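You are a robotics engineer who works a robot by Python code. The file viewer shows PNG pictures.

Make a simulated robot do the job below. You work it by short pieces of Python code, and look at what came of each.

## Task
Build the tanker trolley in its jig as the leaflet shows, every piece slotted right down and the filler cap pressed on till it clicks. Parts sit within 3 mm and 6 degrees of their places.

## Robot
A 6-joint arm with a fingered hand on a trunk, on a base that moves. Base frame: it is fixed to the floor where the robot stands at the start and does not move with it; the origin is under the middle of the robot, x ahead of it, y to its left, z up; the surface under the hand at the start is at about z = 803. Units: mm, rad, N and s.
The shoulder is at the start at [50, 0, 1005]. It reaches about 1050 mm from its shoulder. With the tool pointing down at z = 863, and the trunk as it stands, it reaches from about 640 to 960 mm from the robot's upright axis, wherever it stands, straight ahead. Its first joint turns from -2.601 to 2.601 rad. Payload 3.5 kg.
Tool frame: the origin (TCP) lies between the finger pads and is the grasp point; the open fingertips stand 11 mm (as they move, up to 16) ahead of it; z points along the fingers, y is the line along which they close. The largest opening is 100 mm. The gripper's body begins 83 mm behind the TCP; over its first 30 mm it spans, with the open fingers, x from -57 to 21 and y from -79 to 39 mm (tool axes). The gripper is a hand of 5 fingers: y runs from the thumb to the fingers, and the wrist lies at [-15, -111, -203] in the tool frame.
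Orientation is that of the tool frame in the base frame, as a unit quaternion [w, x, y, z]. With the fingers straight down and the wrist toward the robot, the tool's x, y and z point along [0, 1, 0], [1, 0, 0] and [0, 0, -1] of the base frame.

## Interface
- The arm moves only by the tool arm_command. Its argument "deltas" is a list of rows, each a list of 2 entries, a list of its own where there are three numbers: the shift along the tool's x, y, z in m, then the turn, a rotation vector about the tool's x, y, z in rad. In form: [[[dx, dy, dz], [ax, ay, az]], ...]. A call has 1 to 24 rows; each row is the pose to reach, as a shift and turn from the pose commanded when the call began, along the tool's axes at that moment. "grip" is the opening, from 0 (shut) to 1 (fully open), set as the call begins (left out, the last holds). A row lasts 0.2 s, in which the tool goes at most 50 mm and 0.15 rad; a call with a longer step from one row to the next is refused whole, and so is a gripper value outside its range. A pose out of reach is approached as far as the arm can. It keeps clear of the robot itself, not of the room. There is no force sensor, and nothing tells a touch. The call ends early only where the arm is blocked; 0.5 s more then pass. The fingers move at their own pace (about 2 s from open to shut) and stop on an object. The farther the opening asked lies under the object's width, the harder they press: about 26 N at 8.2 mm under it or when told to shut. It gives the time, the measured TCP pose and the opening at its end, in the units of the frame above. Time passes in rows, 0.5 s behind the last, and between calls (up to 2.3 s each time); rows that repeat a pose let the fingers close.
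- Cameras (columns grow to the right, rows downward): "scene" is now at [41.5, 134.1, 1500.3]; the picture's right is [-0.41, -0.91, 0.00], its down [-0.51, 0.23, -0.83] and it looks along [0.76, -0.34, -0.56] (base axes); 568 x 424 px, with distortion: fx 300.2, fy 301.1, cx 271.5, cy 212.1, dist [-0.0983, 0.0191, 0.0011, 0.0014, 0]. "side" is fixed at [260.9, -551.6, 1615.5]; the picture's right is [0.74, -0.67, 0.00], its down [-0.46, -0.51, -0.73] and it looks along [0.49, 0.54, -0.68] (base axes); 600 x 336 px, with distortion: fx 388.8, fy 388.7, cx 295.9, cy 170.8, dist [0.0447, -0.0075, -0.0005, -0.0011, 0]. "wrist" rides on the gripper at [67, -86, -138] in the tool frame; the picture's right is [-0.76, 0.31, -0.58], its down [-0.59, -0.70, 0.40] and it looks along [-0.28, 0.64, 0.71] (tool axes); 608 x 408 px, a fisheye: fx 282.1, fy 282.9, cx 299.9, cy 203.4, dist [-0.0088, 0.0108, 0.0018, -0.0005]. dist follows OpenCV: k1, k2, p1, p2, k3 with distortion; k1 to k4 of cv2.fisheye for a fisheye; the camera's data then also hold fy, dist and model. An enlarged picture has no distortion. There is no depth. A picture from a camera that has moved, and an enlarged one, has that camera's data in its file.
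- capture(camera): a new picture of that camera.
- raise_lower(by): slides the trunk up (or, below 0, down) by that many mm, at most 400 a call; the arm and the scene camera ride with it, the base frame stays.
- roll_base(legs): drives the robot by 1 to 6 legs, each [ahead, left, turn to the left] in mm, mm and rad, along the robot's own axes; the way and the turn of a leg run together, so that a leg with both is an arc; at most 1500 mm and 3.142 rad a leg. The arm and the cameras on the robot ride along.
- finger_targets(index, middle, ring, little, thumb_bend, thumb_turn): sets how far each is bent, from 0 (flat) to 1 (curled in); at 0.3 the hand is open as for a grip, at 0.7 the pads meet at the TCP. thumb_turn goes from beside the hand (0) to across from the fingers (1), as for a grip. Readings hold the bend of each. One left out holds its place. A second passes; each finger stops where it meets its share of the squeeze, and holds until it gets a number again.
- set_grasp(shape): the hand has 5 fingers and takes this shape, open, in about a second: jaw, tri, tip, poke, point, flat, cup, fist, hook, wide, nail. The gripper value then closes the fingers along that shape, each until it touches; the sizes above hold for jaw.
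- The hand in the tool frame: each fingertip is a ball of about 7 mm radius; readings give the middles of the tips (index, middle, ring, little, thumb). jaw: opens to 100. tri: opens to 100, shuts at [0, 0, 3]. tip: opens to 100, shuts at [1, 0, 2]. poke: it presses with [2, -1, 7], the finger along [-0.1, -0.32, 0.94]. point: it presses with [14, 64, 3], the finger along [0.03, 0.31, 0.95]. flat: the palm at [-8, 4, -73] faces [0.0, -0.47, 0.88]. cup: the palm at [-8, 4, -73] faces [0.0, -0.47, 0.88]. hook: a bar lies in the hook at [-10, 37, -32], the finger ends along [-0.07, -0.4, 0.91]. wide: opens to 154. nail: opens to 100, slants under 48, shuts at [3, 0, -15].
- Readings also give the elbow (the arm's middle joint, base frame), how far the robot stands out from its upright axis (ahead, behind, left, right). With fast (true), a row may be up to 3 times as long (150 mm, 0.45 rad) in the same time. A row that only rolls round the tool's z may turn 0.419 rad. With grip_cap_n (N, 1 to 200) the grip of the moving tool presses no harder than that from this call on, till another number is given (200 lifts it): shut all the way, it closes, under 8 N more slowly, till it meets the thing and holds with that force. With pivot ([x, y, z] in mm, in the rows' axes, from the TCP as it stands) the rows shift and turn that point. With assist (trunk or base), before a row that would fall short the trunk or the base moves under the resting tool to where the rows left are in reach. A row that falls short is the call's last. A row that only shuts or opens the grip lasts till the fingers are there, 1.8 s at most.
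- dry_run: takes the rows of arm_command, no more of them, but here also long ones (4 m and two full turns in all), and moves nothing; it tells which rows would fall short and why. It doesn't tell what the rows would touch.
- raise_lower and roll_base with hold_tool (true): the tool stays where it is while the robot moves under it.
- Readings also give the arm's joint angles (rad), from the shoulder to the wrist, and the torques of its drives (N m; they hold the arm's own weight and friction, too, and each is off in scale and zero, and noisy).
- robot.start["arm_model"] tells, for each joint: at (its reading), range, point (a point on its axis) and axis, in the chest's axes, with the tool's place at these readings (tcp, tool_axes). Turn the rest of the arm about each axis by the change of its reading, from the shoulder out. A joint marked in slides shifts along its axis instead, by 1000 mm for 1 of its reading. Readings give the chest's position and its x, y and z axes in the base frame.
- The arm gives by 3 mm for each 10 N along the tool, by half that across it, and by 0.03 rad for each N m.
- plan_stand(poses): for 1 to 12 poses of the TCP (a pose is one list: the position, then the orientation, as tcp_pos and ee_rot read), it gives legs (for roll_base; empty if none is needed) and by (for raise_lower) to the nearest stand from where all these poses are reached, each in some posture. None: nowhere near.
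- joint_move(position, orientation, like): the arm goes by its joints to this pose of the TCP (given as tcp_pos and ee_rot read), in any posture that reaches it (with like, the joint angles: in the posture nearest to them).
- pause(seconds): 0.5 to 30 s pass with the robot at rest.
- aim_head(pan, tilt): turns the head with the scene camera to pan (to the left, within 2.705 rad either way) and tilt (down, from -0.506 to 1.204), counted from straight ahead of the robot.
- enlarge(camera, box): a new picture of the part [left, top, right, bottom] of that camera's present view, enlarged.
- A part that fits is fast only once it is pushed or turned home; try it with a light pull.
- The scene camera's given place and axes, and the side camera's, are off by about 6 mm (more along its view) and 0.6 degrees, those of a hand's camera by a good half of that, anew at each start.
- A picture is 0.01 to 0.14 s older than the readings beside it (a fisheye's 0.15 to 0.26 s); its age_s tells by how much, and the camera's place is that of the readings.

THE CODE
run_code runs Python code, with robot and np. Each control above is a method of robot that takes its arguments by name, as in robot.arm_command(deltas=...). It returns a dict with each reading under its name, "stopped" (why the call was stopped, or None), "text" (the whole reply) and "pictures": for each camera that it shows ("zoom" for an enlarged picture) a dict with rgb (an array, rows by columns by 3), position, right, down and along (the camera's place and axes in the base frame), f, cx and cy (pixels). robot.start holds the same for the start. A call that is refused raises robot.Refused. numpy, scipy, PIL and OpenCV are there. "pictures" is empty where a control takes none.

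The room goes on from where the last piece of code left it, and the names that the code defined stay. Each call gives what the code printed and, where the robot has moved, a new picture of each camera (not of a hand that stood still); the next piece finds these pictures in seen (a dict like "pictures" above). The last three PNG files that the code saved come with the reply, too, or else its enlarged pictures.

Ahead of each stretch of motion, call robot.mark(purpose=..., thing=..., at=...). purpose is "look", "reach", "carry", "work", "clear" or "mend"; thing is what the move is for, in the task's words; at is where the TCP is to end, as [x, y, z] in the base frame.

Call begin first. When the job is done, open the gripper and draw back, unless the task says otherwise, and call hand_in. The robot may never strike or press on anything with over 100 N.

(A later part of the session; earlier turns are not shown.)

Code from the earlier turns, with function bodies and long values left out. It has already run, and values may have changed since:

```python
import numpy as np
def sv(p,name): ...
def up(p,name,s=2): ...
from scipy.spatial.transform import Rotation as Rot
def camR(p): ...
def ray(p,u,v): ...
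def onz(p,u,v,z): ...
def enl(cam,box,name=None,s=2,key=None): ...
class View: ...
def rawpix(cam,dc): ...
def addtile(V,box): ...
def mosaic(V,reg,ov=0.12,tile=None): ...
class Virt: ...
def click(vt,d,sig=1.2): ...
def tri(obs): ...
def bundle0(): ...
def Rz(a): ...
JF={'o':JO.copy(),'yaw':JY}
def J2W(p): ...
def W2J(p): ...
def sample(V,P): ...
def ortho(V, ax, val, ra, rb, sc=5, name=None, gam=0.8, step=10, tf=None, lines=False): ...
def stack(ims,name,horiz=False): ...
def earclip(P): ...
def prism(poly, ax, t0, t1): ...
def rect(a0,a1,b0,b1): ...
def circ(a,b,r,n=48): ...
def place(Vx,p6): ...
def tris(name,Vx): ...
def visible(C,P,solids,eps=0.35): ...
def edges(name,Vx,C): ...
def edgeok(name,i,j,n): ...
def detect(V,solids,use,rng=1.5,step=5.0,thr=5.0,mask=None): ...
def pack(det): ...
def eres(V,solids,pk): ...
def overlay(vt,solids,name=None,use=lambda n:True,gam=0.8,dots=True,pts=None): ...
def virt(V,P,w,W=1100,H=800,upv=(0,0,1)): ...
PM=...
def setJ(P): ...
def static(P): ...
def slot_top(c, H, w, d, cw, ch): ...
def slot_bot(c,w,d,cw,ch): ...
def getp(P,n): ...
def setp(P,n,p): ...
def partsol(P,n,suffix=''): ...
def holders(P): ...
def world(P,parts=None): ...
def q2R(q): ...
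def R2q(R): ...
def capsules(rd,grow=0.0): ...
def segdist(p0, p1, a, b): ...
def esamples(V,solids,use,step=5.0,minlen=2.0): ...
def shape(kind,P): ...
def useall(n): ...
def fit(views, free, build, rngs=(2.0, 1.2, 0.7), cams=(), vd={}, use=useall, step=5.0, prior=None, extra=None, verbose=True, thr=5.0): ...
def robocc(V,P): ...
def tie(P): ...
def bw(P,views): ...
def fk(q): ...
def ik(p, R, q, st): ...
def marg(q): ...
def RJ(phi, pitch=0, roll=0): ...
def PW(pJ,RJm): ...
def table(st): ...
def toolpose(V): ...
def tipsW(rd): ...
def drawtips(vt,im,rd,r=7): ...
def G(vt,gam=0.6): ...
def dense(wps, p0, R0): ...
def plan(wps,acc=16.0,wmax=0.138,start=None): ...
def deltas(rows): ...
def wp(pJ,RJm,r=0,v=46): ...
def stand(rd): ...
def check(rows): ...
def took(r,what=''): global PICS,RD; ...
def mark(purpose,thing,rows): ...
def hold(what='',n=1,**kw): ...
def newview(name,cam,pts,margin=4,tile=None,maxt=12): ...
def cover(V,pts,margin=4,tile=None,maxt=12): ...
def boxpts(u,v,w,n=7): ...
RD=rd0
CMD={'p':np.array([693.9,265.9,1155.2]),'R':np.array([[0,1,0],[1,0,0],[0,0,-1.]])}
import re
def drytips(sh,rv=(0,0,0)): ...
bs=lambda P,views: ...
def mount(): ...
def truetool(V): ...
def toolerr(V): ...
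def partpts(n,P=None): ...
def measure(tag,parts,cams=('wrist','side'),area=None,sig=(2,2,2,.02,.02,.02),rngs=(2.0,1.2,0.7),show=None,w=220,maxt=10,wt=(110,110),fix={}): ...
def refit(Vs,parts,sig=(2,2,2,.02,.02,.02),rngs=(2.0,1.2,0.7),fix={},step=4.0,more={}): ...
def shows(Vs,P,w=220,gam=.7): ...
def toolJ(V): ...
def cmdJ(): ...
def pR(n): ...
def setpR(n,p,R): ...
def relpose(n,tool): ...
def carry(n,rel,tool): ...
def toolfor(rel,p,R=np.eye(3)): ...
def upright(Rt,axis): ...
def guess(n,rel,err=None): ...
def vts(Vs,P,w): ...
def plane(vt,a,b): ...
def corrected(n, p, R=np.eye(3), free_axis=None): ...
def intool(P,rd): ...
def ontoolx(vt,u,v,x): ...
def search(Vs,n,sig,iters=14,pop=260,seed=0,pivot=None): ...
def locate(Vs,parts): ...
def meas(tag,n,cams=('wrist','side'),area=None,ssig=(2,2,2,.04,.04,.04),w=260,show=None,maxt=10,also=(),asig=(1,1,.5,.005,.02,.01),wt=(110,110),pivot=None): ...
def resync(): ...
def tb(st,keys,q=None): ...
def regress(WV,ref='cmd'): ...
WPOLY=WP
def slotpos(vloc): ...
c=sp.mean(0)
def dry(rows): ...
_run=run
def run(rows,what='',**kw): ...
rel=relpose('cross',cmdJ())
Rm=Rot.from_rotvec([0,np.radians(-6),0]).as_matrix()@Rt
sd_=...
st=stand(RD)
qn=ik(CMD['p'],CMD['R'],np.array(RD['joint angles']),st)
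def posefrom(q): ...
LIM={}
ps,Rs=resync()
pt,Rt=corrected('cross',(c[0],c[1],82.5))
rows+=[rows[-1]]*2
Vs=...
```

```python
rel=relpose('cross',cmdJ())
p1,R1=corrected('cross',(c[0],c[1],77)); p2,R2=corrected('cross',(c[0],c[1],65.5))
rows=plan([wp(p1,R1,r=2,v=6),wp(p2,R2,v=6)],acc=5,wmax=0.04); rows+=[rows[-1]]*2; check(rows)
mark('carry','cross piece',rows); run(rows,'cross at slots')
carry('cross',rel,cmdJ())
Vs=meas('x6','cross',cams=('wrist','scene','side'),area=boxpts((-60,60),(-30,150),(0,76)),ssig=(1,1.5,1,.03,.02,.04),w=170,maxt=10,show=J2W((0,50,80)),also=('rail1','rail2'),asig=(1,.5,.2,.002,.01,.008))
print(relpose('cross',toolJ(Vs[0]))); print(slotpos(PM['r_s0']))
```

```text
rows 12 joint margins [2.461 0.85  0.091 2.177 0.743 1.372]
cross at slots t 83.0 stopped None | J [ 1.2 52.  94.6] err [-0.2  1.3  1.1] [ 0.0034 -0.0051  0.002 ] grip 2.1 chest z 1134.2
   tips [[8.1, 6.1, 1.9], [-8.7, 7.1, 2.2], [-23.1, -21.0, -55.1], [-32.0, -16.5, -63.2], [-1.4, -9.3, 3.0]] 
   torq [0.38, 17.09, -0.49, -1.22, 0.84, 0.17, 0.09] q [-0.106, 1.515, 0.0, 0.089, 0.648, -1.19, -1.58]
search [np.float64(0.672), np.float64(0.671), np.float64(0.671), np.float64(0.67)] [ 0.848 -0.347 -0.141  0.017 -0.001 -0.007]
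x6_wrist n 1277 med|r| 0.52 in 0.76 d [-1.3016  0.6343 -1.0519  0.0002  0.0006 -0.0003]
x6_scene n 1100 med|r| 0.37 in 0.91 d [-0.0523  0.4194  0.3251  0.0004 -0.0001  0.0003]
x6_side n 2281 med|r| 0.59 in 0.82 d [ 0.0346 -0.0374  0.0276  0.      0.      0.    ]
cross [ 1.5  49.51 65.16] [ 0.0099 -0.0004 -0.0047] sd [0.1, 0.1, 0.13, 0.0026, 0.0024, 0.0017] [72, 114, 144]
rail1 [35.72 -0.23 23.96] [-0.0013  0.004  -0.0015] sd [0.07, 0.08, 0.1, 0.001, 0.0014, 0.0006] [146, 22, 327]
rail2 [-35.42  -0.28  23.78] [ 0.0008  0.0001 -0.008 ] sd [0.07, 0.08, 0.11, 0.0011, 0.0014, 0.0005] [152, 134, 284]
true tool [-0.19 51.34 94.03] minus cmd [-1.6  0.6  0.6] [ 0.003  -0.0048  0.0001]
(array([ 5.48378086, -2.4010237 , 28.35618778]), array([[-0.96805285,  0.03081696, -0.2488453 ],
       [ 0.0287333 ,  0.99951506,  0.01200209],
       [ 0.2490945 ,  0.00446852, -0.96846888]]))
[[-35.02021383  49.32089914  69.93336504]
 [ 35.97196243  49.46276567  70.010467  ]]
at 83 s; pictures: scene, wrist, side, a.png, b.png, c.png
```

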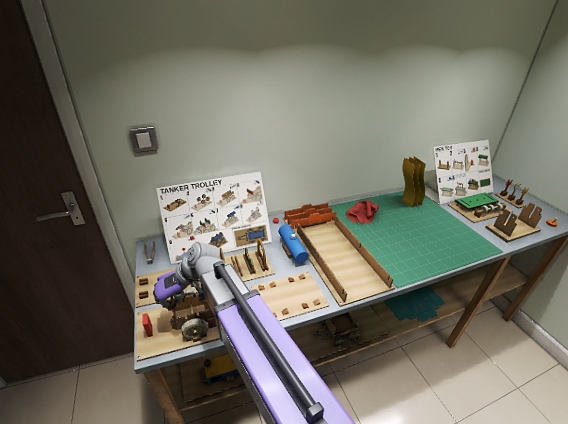

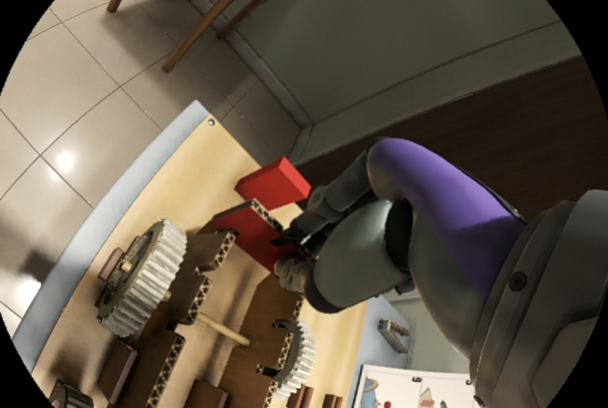

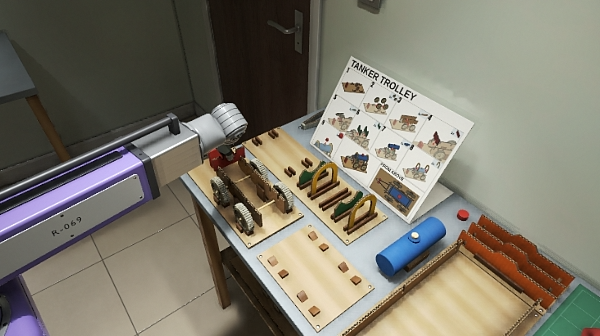

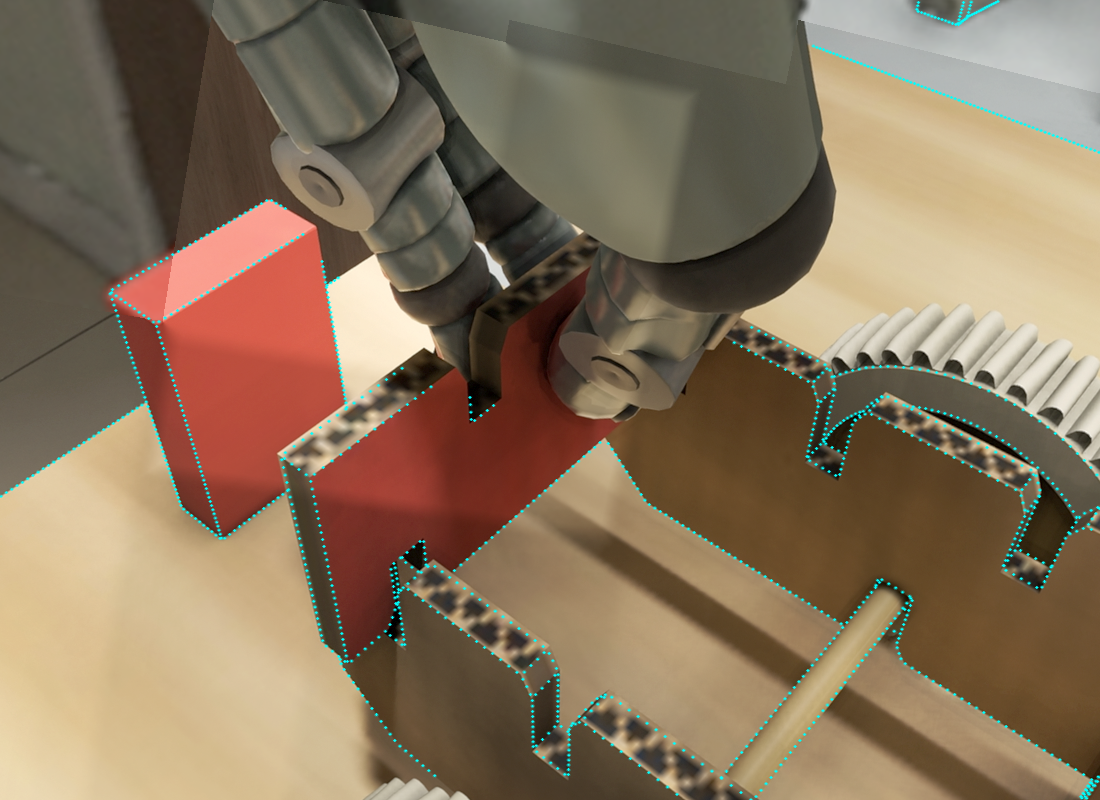

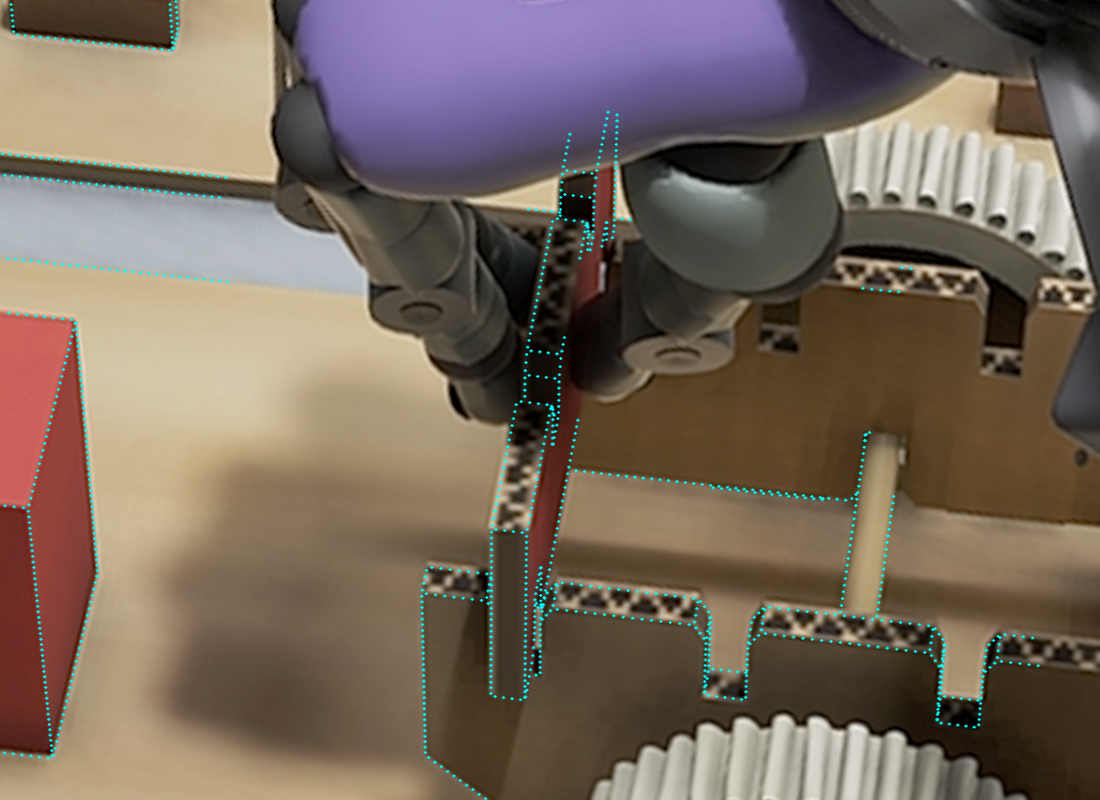

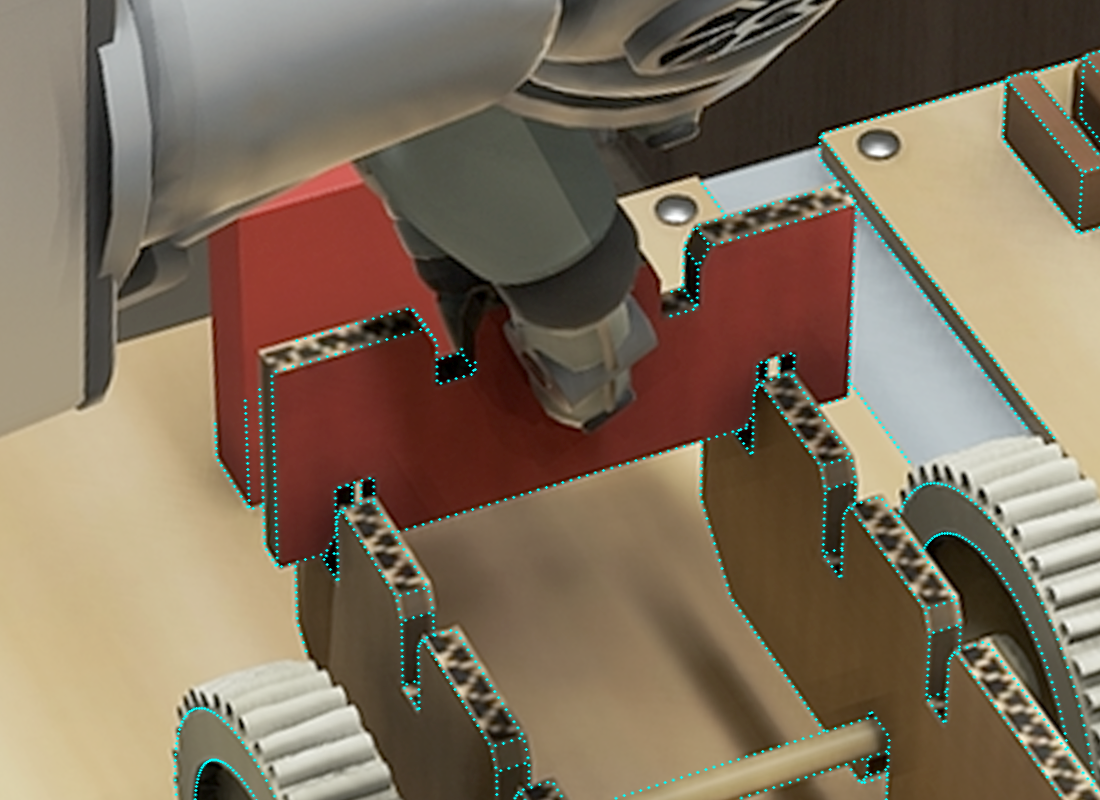

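```python
rel=relpose('cross',cmdJ()); c=slotpos(PM['r_s0']).mean(0); XW=23.9+PM['r_h']-PM['r_sd']-PM['x_sd']; print(XW)
p1,R1=corrected('cross',(c[0]-.1,c[1],62)); p2,R2=corrected('cross',(c[0]-.1,c[1],XW-0.8))
rows=plan([wp(p1,R1,r=1,v=3),wp(p2,R2,v=5)],acc=4,wmax=0.04); rows+=[rows[-1]]*2; check(rows)
mark('carry','cross piece',rows); run(rows,'cross down')
carry('cross',rel,cmdJ())
Vs=meas('x7','cross',cams=('wrist','scene','side'),area=boxpts((-60,60),(-30,150),(0,76)),ssig=(1,1,2,.03,.03,.02),w=170,maxt=10,show=J2W((0,50,70)),also=('rail1','rail2'),asig=(1,.5,.3,.004,.01,.008))
print(relpose('cross',toolJ(Vs[0])))
```

```text
46.513368954854876
rows 9 joint margins [2.457 0.818 0.091 2.221 0.815 1.408]
cross down t 85.5 stopped None | J [-0.6 50.  74.8] err [-0.9 -0.9  0.8] [ 0.0033 -0.0015 -0.0039] grip 2.1 chest z 1134.1
   tips [[8.1, 6.1, 1.9], [-8.7, 7.1, 2.2], [-23.1, -21.0, -55.1], [-32.0, -16.5, -63.2], [-1.4, -9.3, 3.0]] 
   torq [0.66, 16.32, -0.49, -1.96, 0.89, 0.3, 0.04] q [-0.11, 1.484, 0.0, 0.091, 0.646, -1.168, -1.595]
search [np.float64(0.634), np.float64(0.634), np.float64(0.634), np.float64(0.634)] [ 0.22  -0.063 -0.075 -0.     0.008 -0.003]
x7_wrist n 1180 med|r| 0.5 in 0.76 d [-1.1951 -0.8948 -1.7683 -0.0004 -0.001  -0.0013]
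x7_scene n 1065 med|r| 0.38 in 0.9 d [0.0257 0.412  0.484  0.0004 0.     0.0002]
x7_side n 2202 med|r| 0.58 in 0.81 d [ 0.0242 -0.032   0.0304  0.      0.     -0.    ]
cross [ 0.42 49.42 45.46] [-0.0008  0.0076 -0.0035] sd [0.12, 0.14, 0.16, 0.0031, 0.003, 0.0024] [61, 95, 113]
rail1 [35.4  -0.32 23.93] [-0.001   0.0056  0.0012] sd [0.08, 0.08, 0.11, 0.0011, 0.0014, 0.0006] [129, 23, 321]
rail2 [-35.98  -0.23  23.91] [0.002  0.0021 0.0017] sd [0.09, 0.09, 0.12, 0.0013, 0.0016, 0.0006] [136, 115, 279]
true tool [-1.23 51.18 74.94] minus cmd [-1.53  0.28  0.96] [ 0.004  -0.0016 -0.0046]
(array([ 5.57922329, -2.08039972, 28.96579509]), array([[-0.96687674,  0.0324801 , -0.25316875],
       [ 0.02994805,  0.9994555 ,  0.01384982],
       [ 0.25348074,  0.00580915, -0.96732299]]))
at 86 s; pictures: scene, wrist, side, a.png, b.png, c.png
```

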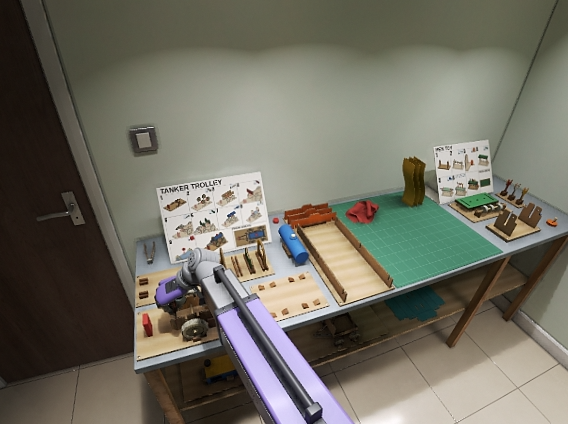

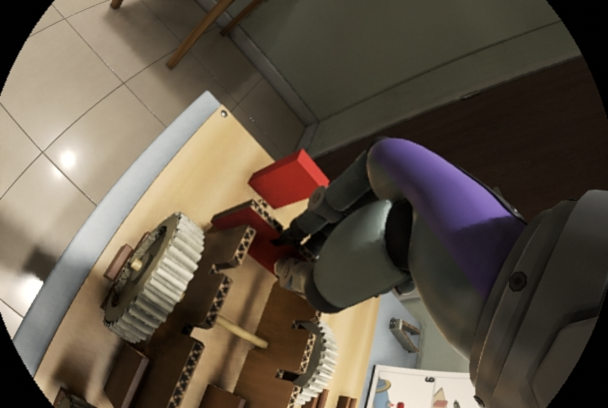

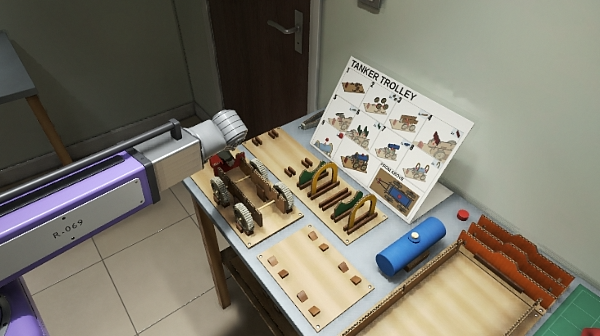

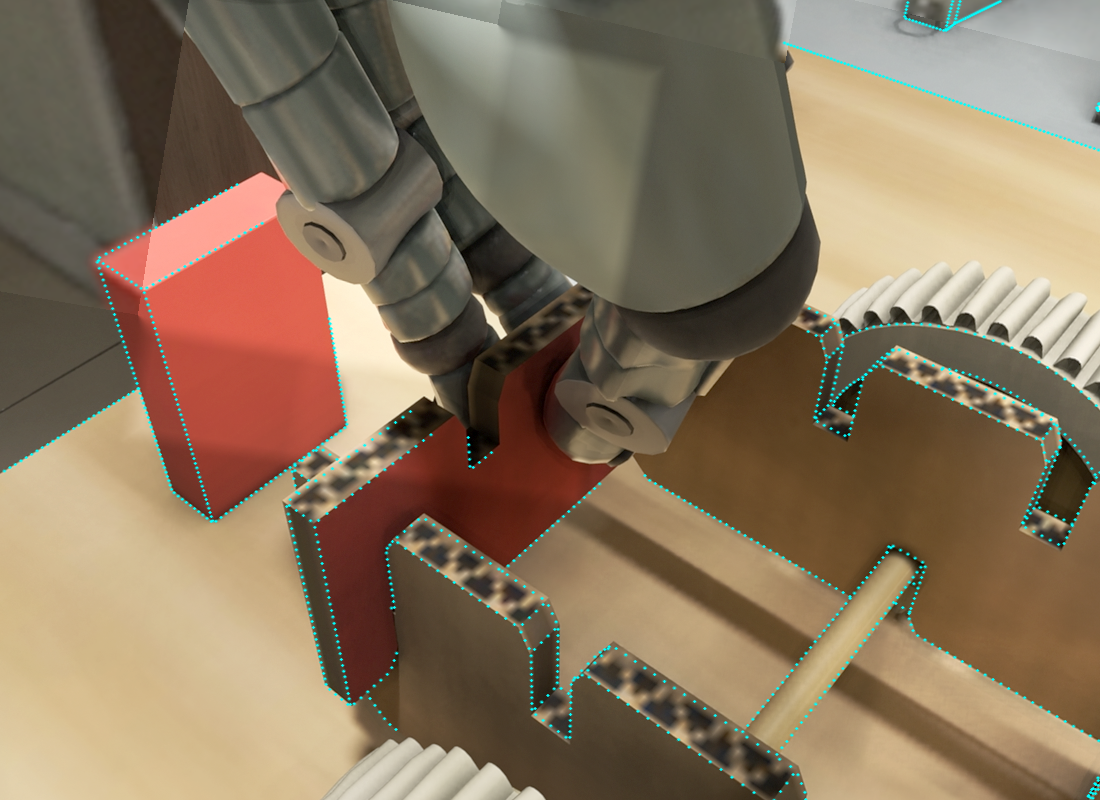

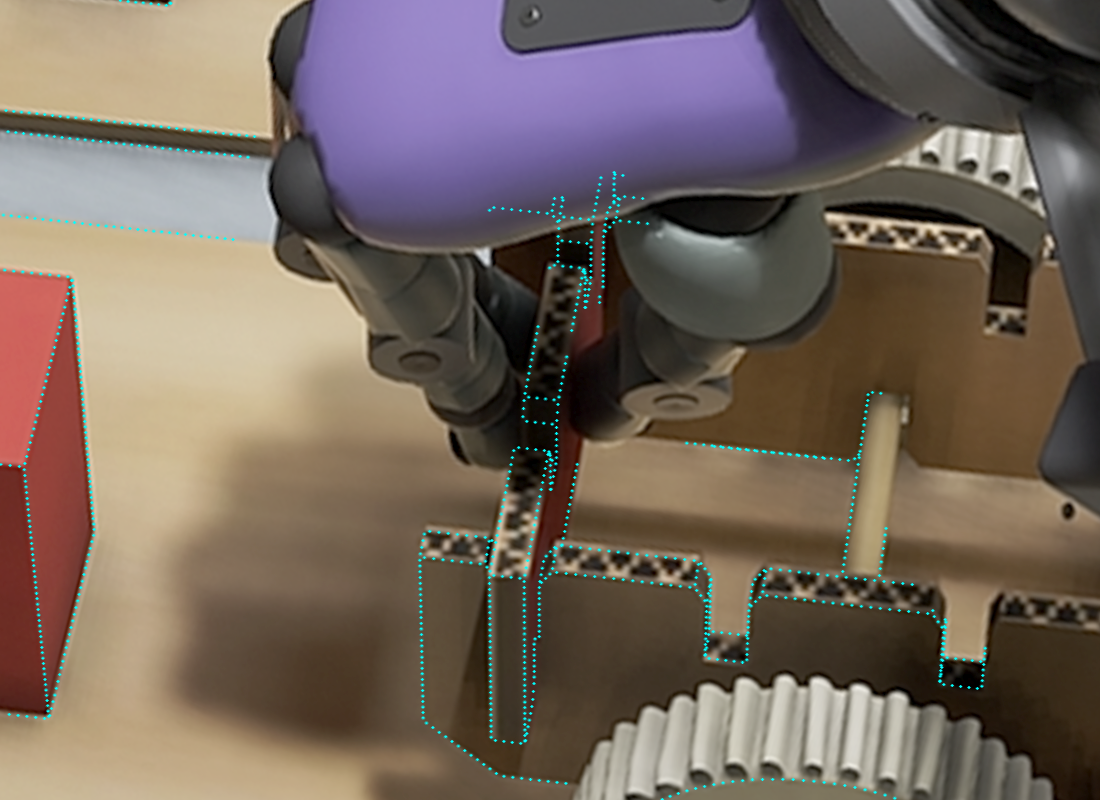

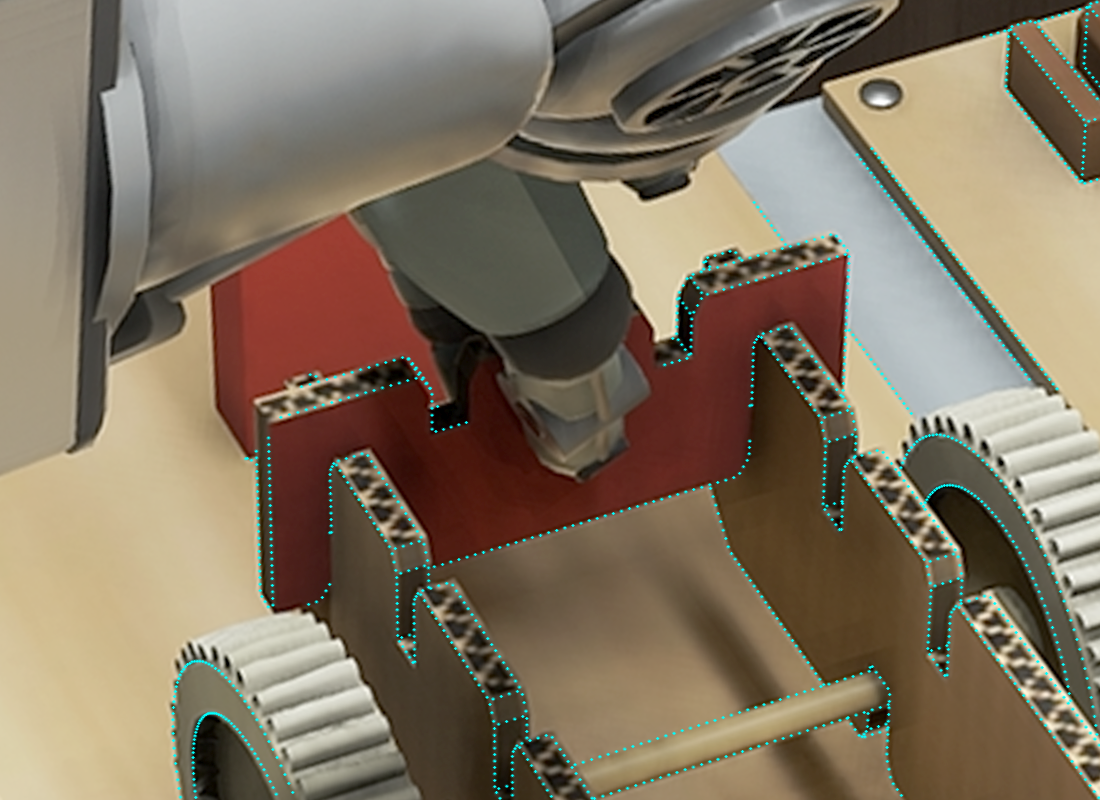

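```python
RDW=RJ(90,-22); gd=np.array([360.,PM['draw.v'],6.0])
for bx in(100,110,120,130,140):
    print(bx,tb((bx,0,0,1134),[('draw',gd,90,-22),('drawup',gd+[0,0,70],90,-22),('drawP',(0,110,78),0,-22),('drawPup',(0,110,120),0,-22),('sad1P',(9,-18,76),-90,0),('sad1Pup',(9,-18,125),-90,0),('tank',(213,-428,33),-90,0),('cap',(423,-432,2),-20,0)]))
print(tb((0,0,0,1134),[('drawP',(0,110,78),0,-22),('sad1',(198,-89,25),-90,0),('sad1Pup',(9,-18,125),-90,0),('tank',(213,-428,33),-90,0),('tankP',(0,-59,113),0,0),('hoop1',(189,-138,90),-90,0),('hoop1up',(189,-138,240),-90,0),('hoop1Pup',(0,18,245),-90,0),('hoop1Pup',(0,18,245),-90,12)]))
print(tb((12,0,0,1134),[('sad1',(198,-89,25),-90,0),('tank',(213,-428,33),-90,0),('tankP',(0,-59,113),0,0),('tank',(213,-428,33),-90,8),('tankP',(0,-59,113),0,8)]))
```

```text
100 [('draw', np.float64(0.76), -15, np.float64(1.0)), ('drawup', np.float64(0.84), -8, np.float64(0.93)), ('drawP', np.float64(0.8), 35, np.float64(0.78)), ('drawPup', np.float64(0.86), 33, np.float64(0.71)), ('sad1P', np.float64(0.83), 78, np.float64(0.22)), ('sad1Pup', np.float64(0.83), 76, np.float64(0.15)), ('tank', np.float64(0.78), 92, np.float64(0.67)), ('cap', np.float64(0.77), -46, np.float64(1.22))]
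110 [('draw', np.float64(0.75), -6, np.float64(1.0)), ('drawup', np.float64(0.84), 2, np.float64(0.93)), ('drawP', np.float64(0.8), 27, np.float64(0.77)), ('drawPup', np.float64(0.86), 25, np.float64(0.71)), ('sad1P', np.float64(0.82), 68, np.float64(0.22)), ('sad1Pup', np.float64(0.83), 67, np.float64(0.15)), ('tank', np.float64(0.78), 101, np.float64(0.67)), ('cap', np.float64(0.77), -37, np.float64(1.22))]
120 [('draw', np.float64(0.75), 4, np.float64(1.0)), ('drawup', np.float64(0.84), 12, np.float64(0.93)), ('drawP', np.float64(0.8), 19, np.float64(0.76)), ('drawPup', np.float64(0.86), 17, np.float64(0.7)), ('sad1P', np.float64(0.82), 59, np.float64(0.22)), ('sad1Pup', np.float64(0.83), 57, np.float64(0.14)), ('tank', np.float64(0.78), 111, np.float64(0.67)), ('cap', np.float64(0.77), -27, np.float64(1.22))]
130 [('draw', np.float64(0.75), 14, np.float64(1.0)), ('drawup', np.float64(0.84), 22, np.float64(0.93)), ('drawP', np.float64(0.8), 11, np.float64(0.76)), ('drawPup', np.float64(0.86), 9, np.float64(0.69)), ('sad1P', np.float64(0.82), 50, np.float64(0.21)), ('sad1Pup', np.float64(0.83), 48, np.float64(0.14)), ('tank', np.float64(0.78), 120, np.float64(0.68)), ('cap', np.float64(0.76), -18, np.float64(1.23))]
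140 [('draw', np.float64(0.75), 24, np.float64(1.01)), ('drawup', np.float64(0.84), 32, np.float64(0.94)), ('drawP', np.float64(0.8), 4, np.float64(0.75)), ('drawPup', np.float64(0.86), 1, np.float64(0.68)), ('sad1P', np.float64(0.82), 41, np.float64(0.21)), ('sad1Pup', np.float64(0.83), 39, np.float64(0.13)), ('tank', np.float64(0.78), 130, np.float64(0.68)), ('cap', np.float64(0.76), -9, np.float64(1.23))]
[('drawP', np.float64(0.82), 119, np.float64(0.83)), ('sad1', np.float64(0.79), 0, np.float64(0.39)), ('sad1Pup', np.float64(0.83), 162, np.float64(0.18)), ('tank', np.float64(0.8), -4, np.float64(0.63)), ('tankP', np.float64(0.85), 17, np.float64(1.08)), ('hoop1', np.float64(0.87), 25, np.float64(0.36)), ('hoop1up', np.float64(0.69), 16, np.float64(0.21)), ('hoop1Pup', np.float64(0.65), 143, np.float64(0.0)), ('hoop1Pup', np.float64(0.65), 150, np.float64(0.14))]
[('sad1', np.float64(0.79), 12, np.float64(0.39)), ('tank', np.float64(0.8), 8, np.float64(0.64)), ('tankP', np.float64(0.85), 6, np.float64(1.08)), ('tank', np.float64(0.79), 35, np.float64(0.76)), ('tankP', np.float64(0.86), 1, np.float64(1.12))]
at 86 s; pictures: none, as the robot has not moved
```

```python
p0,R0=cmdJ()
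rows=plan([wp(p0+[0,0,28],R0,r=14,v=26),wp((25,75,122),RDW)]); check(rows)
mark('clear','cross piece',rows); hold('open',grip=0.22); run(rows,'up',grip=0.22)
mark('reach','drawbar',CMD['p']+[128,0,0])
r=robot.roll_base(legs=[[128,0,0]]); CMD['p']=CMD['p']+[128,0,0]; took(r,'roll'); print(RD['robot x, y, heading'],RD['chest position'],RD['stands out'])
ps,Rs=resync(); CMD['R']=Rs; ps,Rs=resync(); CMD['p'],CMD['R']=ps,Rs; print(cmdJ(),W2J(RD['tcp_pos']))
PM['cross.w']=45.4
Vs=meas('x8','cross',cams=('wrist','scene','side'),area=np.r_[boxpts((-60,60),(-30,150),(0,76)),boxpts((110,430),(60,180),(-8,10))],ssig=(.5,.5,.7,.03,.01,.01),w=260,maxt=10,show=J2W((0,50,70)),also=('rail1','rail2'),asig=(1,.5,.3,.004,.01,.008))
```

```text
rows 5 joint margins [2.415 0.829 0.092 2.225 0.806 1.385]
open t 87.3 stopped None | J [-0.6 50.  74.8] err [-0.9 -0.9  0.8] [ 0.0033 -0.0015 -0.0039] grip 24.2 chest z 1134.2
   tips [[7.7, 17.9, 2.9], [-9.1, 18.2, 3.4], [-24.1, -17.3, -41.4], [-32.9, -15.7, -48.9], [0.6, -20.5, 3.6]] 
   torq [0.32, 16.71, -0.54, -1.84, 0.88, 0.25, 0.09] q [-0.11, 1.484, 0.0, 0.091, 0.646, -1.168, -1.595]
up t 89.0 stopped None | J [ 25.8  74.1 122.8] err [ 0.8 -0.9  0.8] [-0.0044  0.0012 -0.0017] grip 24.2 chest z 1134.1
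   tips [[7.7, 17.9, 2.9], [-9.1, 18.2, 3.4], [-24.1, -17.3, -41.4], [-32.9, -15.7, -48.9], [0.6, -20.5, 3.6]] 
   torq [0.59, 16.81, -0.56, -0.08, 0.88, 0.46, 0.04] q [-0.15, 1.559, 0.0, 0.096, 0.609, -1.119, -1.616]
roll t 90.3 stopped None | J [151.7  84.4 123. ] err [-0.9 -0.9  1. ] [-0.0044  0.0012 -0.0017] grip 24.2 chest z 1134.7
   tips [[7.7, 17.9, 2.9], [-9.1, 18.2, 3.4], [-24.1, -17.3, -41.4], [-32.9, -15.7, -48.9], [0.6, -20.5, 3.6]] 
   torq [0.68, 16.66, -0.53, 0.77, 0.85, 0.52, 0.04] q [-0.15, 1.56, 0.0, 0.094, 0.609, -1.121, -1.616]
[128.0, 4.9, 0.004] [128.5, 1.4, 1134.7] [728.0, 328.0, 310.0, 310.0]
resync shift [ 0.09 -0.6   0.72] [-0.0027  0.0021 -0.0003]
resync shift [ 0.05 -0.65  0.72] [0. 0. 0.]
(array([152.68364761,  84.66478267, 122.72479135]), array([[-0.92789202,  0.00031627,  0.37284888],
       [-0.00076239,  0.99999594, -0.00274559],
       [-0.37284824, -0.00283186, -0.92788802]])) [151.68342668  84.37149002 122.95378394]
search [np.float64(0.705), np.float64(0.704), np.float64(0.704), np.float64(0.703)] [-0.127 -0.403 -0.409  0.005 -0.004  0.001]
x8_wrist n 1438 med|r| 0.54 in 0.77 d [-2.0605  2.0459  1.8751  0.0005  0.0024 -0.0024]
x8_scene n 1771 med|r| 0.32 in 0.89 d [-0.0284  1.1323 -0.4853  0.0003  0.0001  0.0003]
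x8_side n 4208 med|r| 0.46 in 0.86 d [ 0.0143 -0.0712 -0.1151  0.     -0.      0.0001]
cross [ 0.35 48.89 45.43] [0.0034 0.0013 0.0007] sd [0.08, 0.06, 0.1, 0.0017, 0.0025, 0.0012] [145, 151, 165]
rail1 [35.26 -0.31 24.39] [-0.0009  0.0157 -0.0005] sd [0.05, 0.08, 0.09, 0.0011, 0.0012, 0.0005] [111, 120, 317]
rail2 [-35.58  -0.2   23.55] [ 0.0015 -0.0014 -0.0002] sd [0.07, 0.09, 0.1, 0.0013, 0.0017, 0.0005] [43, 133, 279]
true tool [152.71  84.69 120.56] minus cmd [ 0.03  0.03 -2.16] [-0.0002  0.0037 -0.0001]
at 90 s; pictures: scene, wrist, side, a.png, b.png, c.png
```

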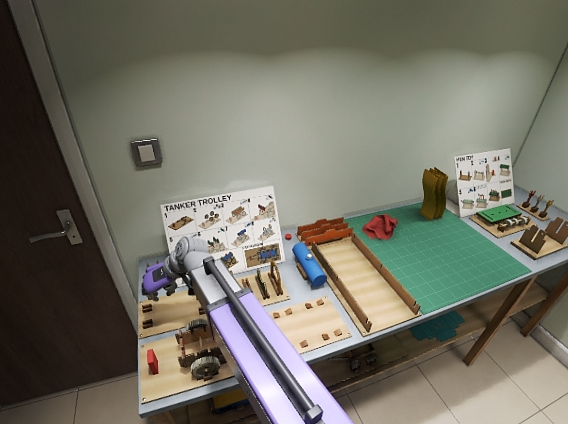

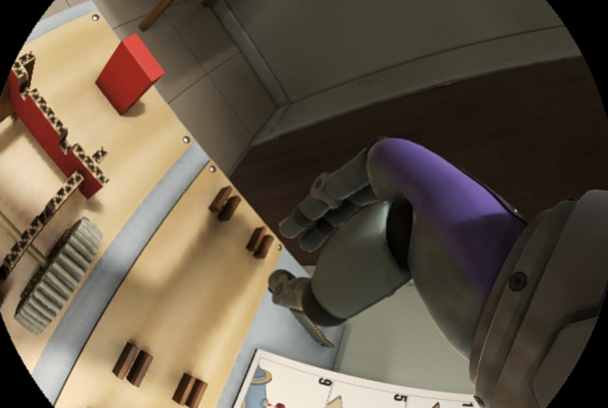

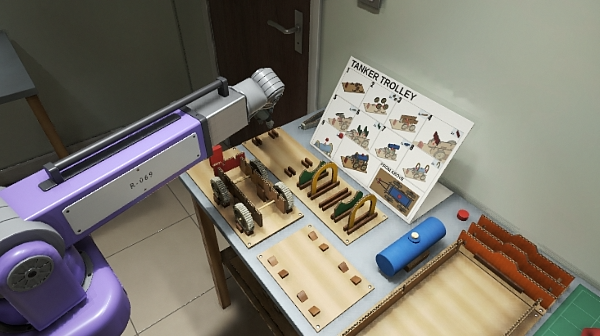

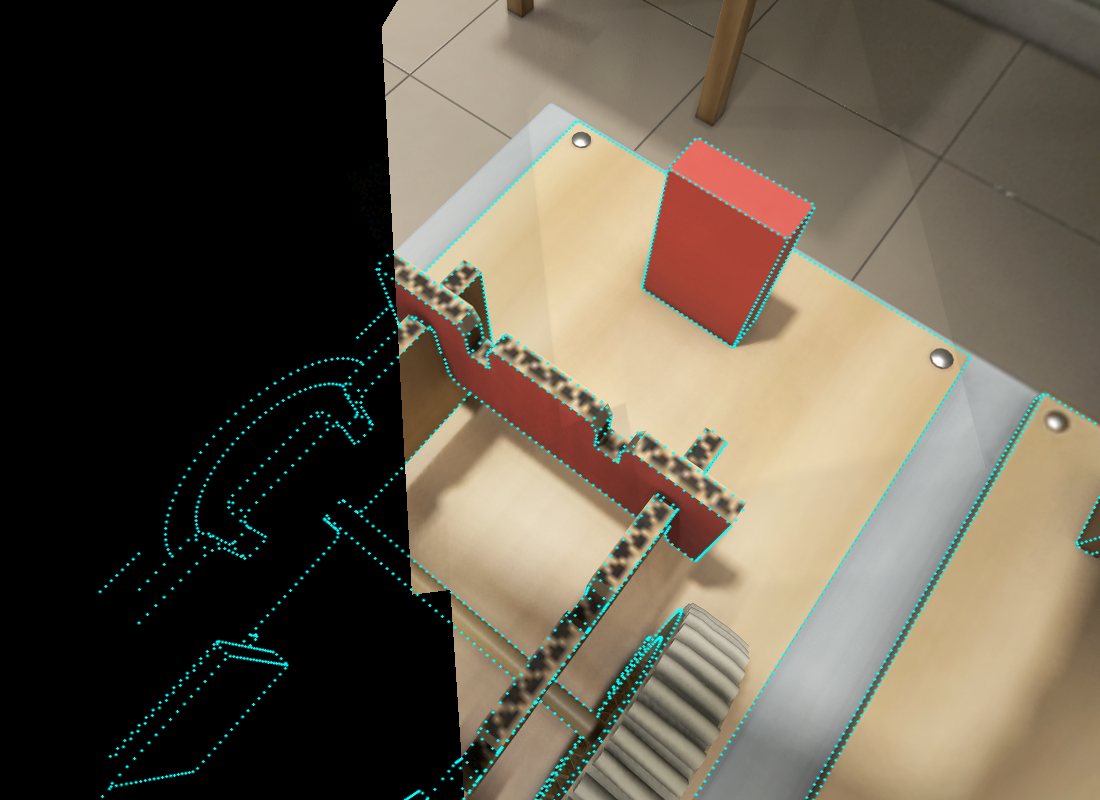

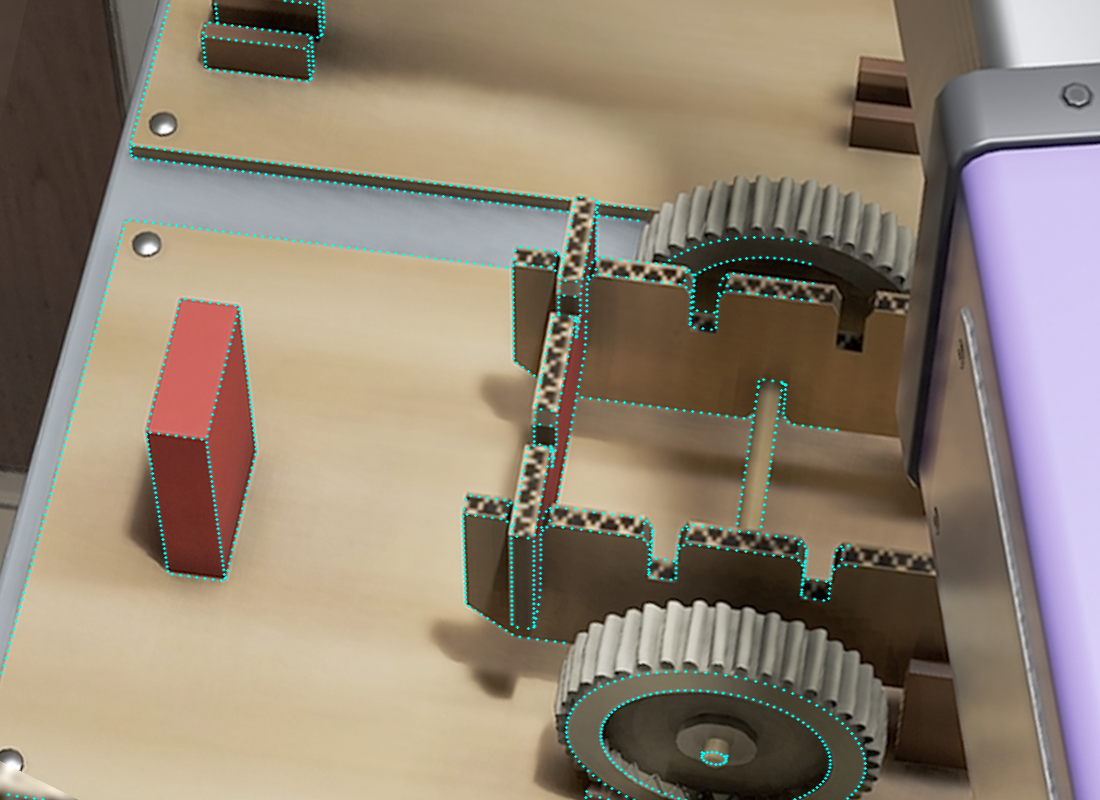

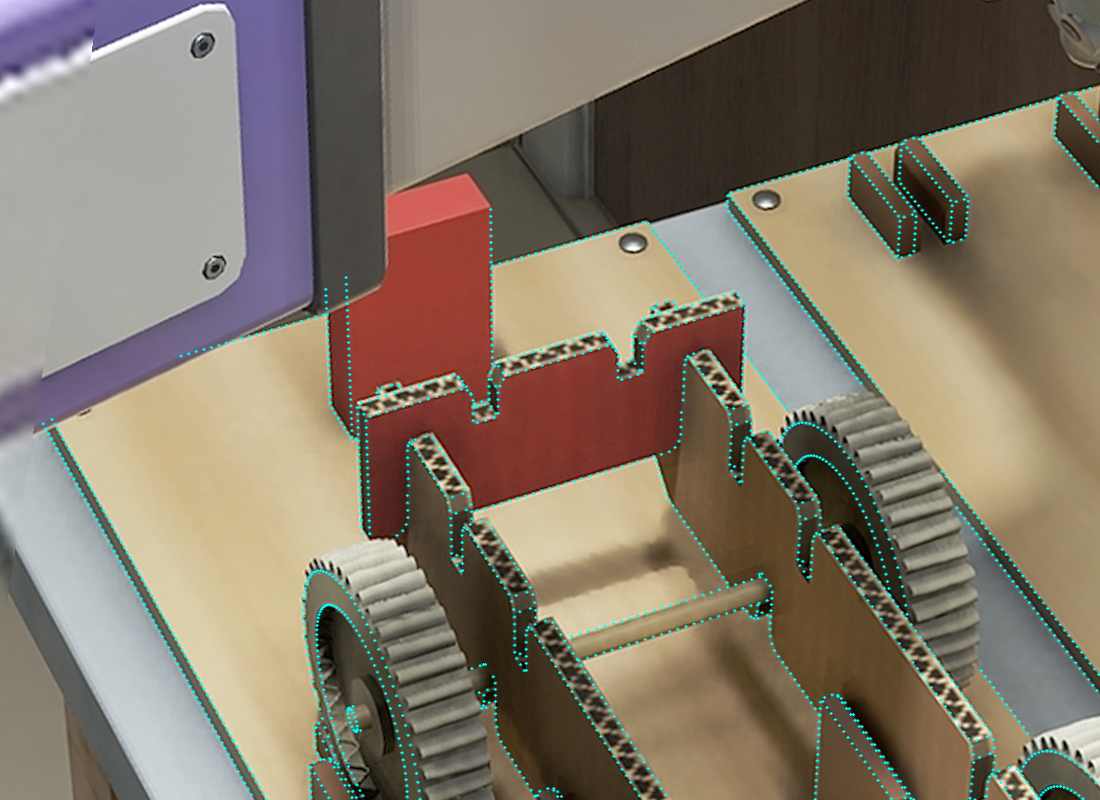

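```python
rows=plan([wp(gd+[-14,0,62],RDW,r=35),wp(gd+[0,0,16],RDW,v=20)],acc=13); rows+=[rows[-1]]*2; check(rows)
print([W2J(p).round(0).tolist() for p,R in rows])
mark('reach','drawbar',rows); run(rows,'above drawbar',grip=0.46)
WP=WPOLY; WPOLY=[[(255,290),(285,272),(305,275),(300,245),(280,222),(305,188),(330,172),(380,137),(608,180),(608,408),(470,408),(470,350),(440,315),(410,280),(345,325),(305,332),(268,320)]]; WOPEN2=WPOLY
Vs=meas('d0','draw',cams=('wrist','scene','side'),area=np.r_[boxpts((200,263),(100,183),(-3,10)),boxpts((288,330),(0,51),(0,60))],ssig=(.7,.7,.2,.003,.003,.01),w=200,maxt=10); WPOLY=WP
```

```text
rows 11 joint margins [2.425 0.77  0.015 2.206 0.888 1.29 ]
[[159.0, 86.0, 121.0], [177.0, 90.0, 116.0], [208.0, 98.0, 107.0], [250.0, 107.0, 95.0], [293.0, 117.0, 83.0], [332.0, 126.0, 69.0], [352.0, 129.0, 46.0], [358.0, 130.0, 28.0], [360.0, 130.0, 22.0], [360.0, 130.0, 22.0], [360.0, 130.0, 22.0]]
above drawbar t 92.6 stopped None | J [359.5 130.5  21.2] err [-0.5  0.8 -0.8] [-0.0045  0.0031 -0.0017] grip 46.0 chest z 1134.1
   tips [[8.2, 29.5, 3.8], [-8.6, 30.1, 3.1], [-24.1, -17.3, -41.4], [-32.9, -15.7, -48.9], [0.6, -31.7, 2.1]] 
   torq [0.22, 23.18, -0.49, -3.37, 0.83, 0.38, 0.11] q [-0.147, 1.436, 0.0, 0.314, 0.651, -1.023, -1.703]
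search [np.float64(0.139), np.float64(0.139), np.float64(0.139), np.float64(0.138)] [ 0.164  0.102  0.02   0.     0.    -0.005]
d0_wrist n 413 med|r| 0.31 in 0.88 d [-0.8173 -1.2735 -2.5821 -0.0003  0.0014 -0.0025]
d0_scene n 245 med|r| 0.41 in 0.9 d [ 0.0918  0.5838 -0.4132  0.001   0.0001  0.0004]
d0_side n 268 med|r| 0.24 in 0.96 d [ 0.0154 -0.0007 -0.0057  0.     -0.0001  0.    ]
draw [421.5  129.37 -10.37] [-0.0047  0.0139 -0.0173] sd [0.54, 0.66, 0.71, 0.0184, 0.0062, 0.0056] [8, 14, 17]
true tool [354.87 129.52  22.3 ] minus cmd [-5.13 -0.13  0.3 ] [-0.0022  0.005   0.0005]
at 93 s; pictures: scene, wrist, side, a.png, b.png, c.png
```

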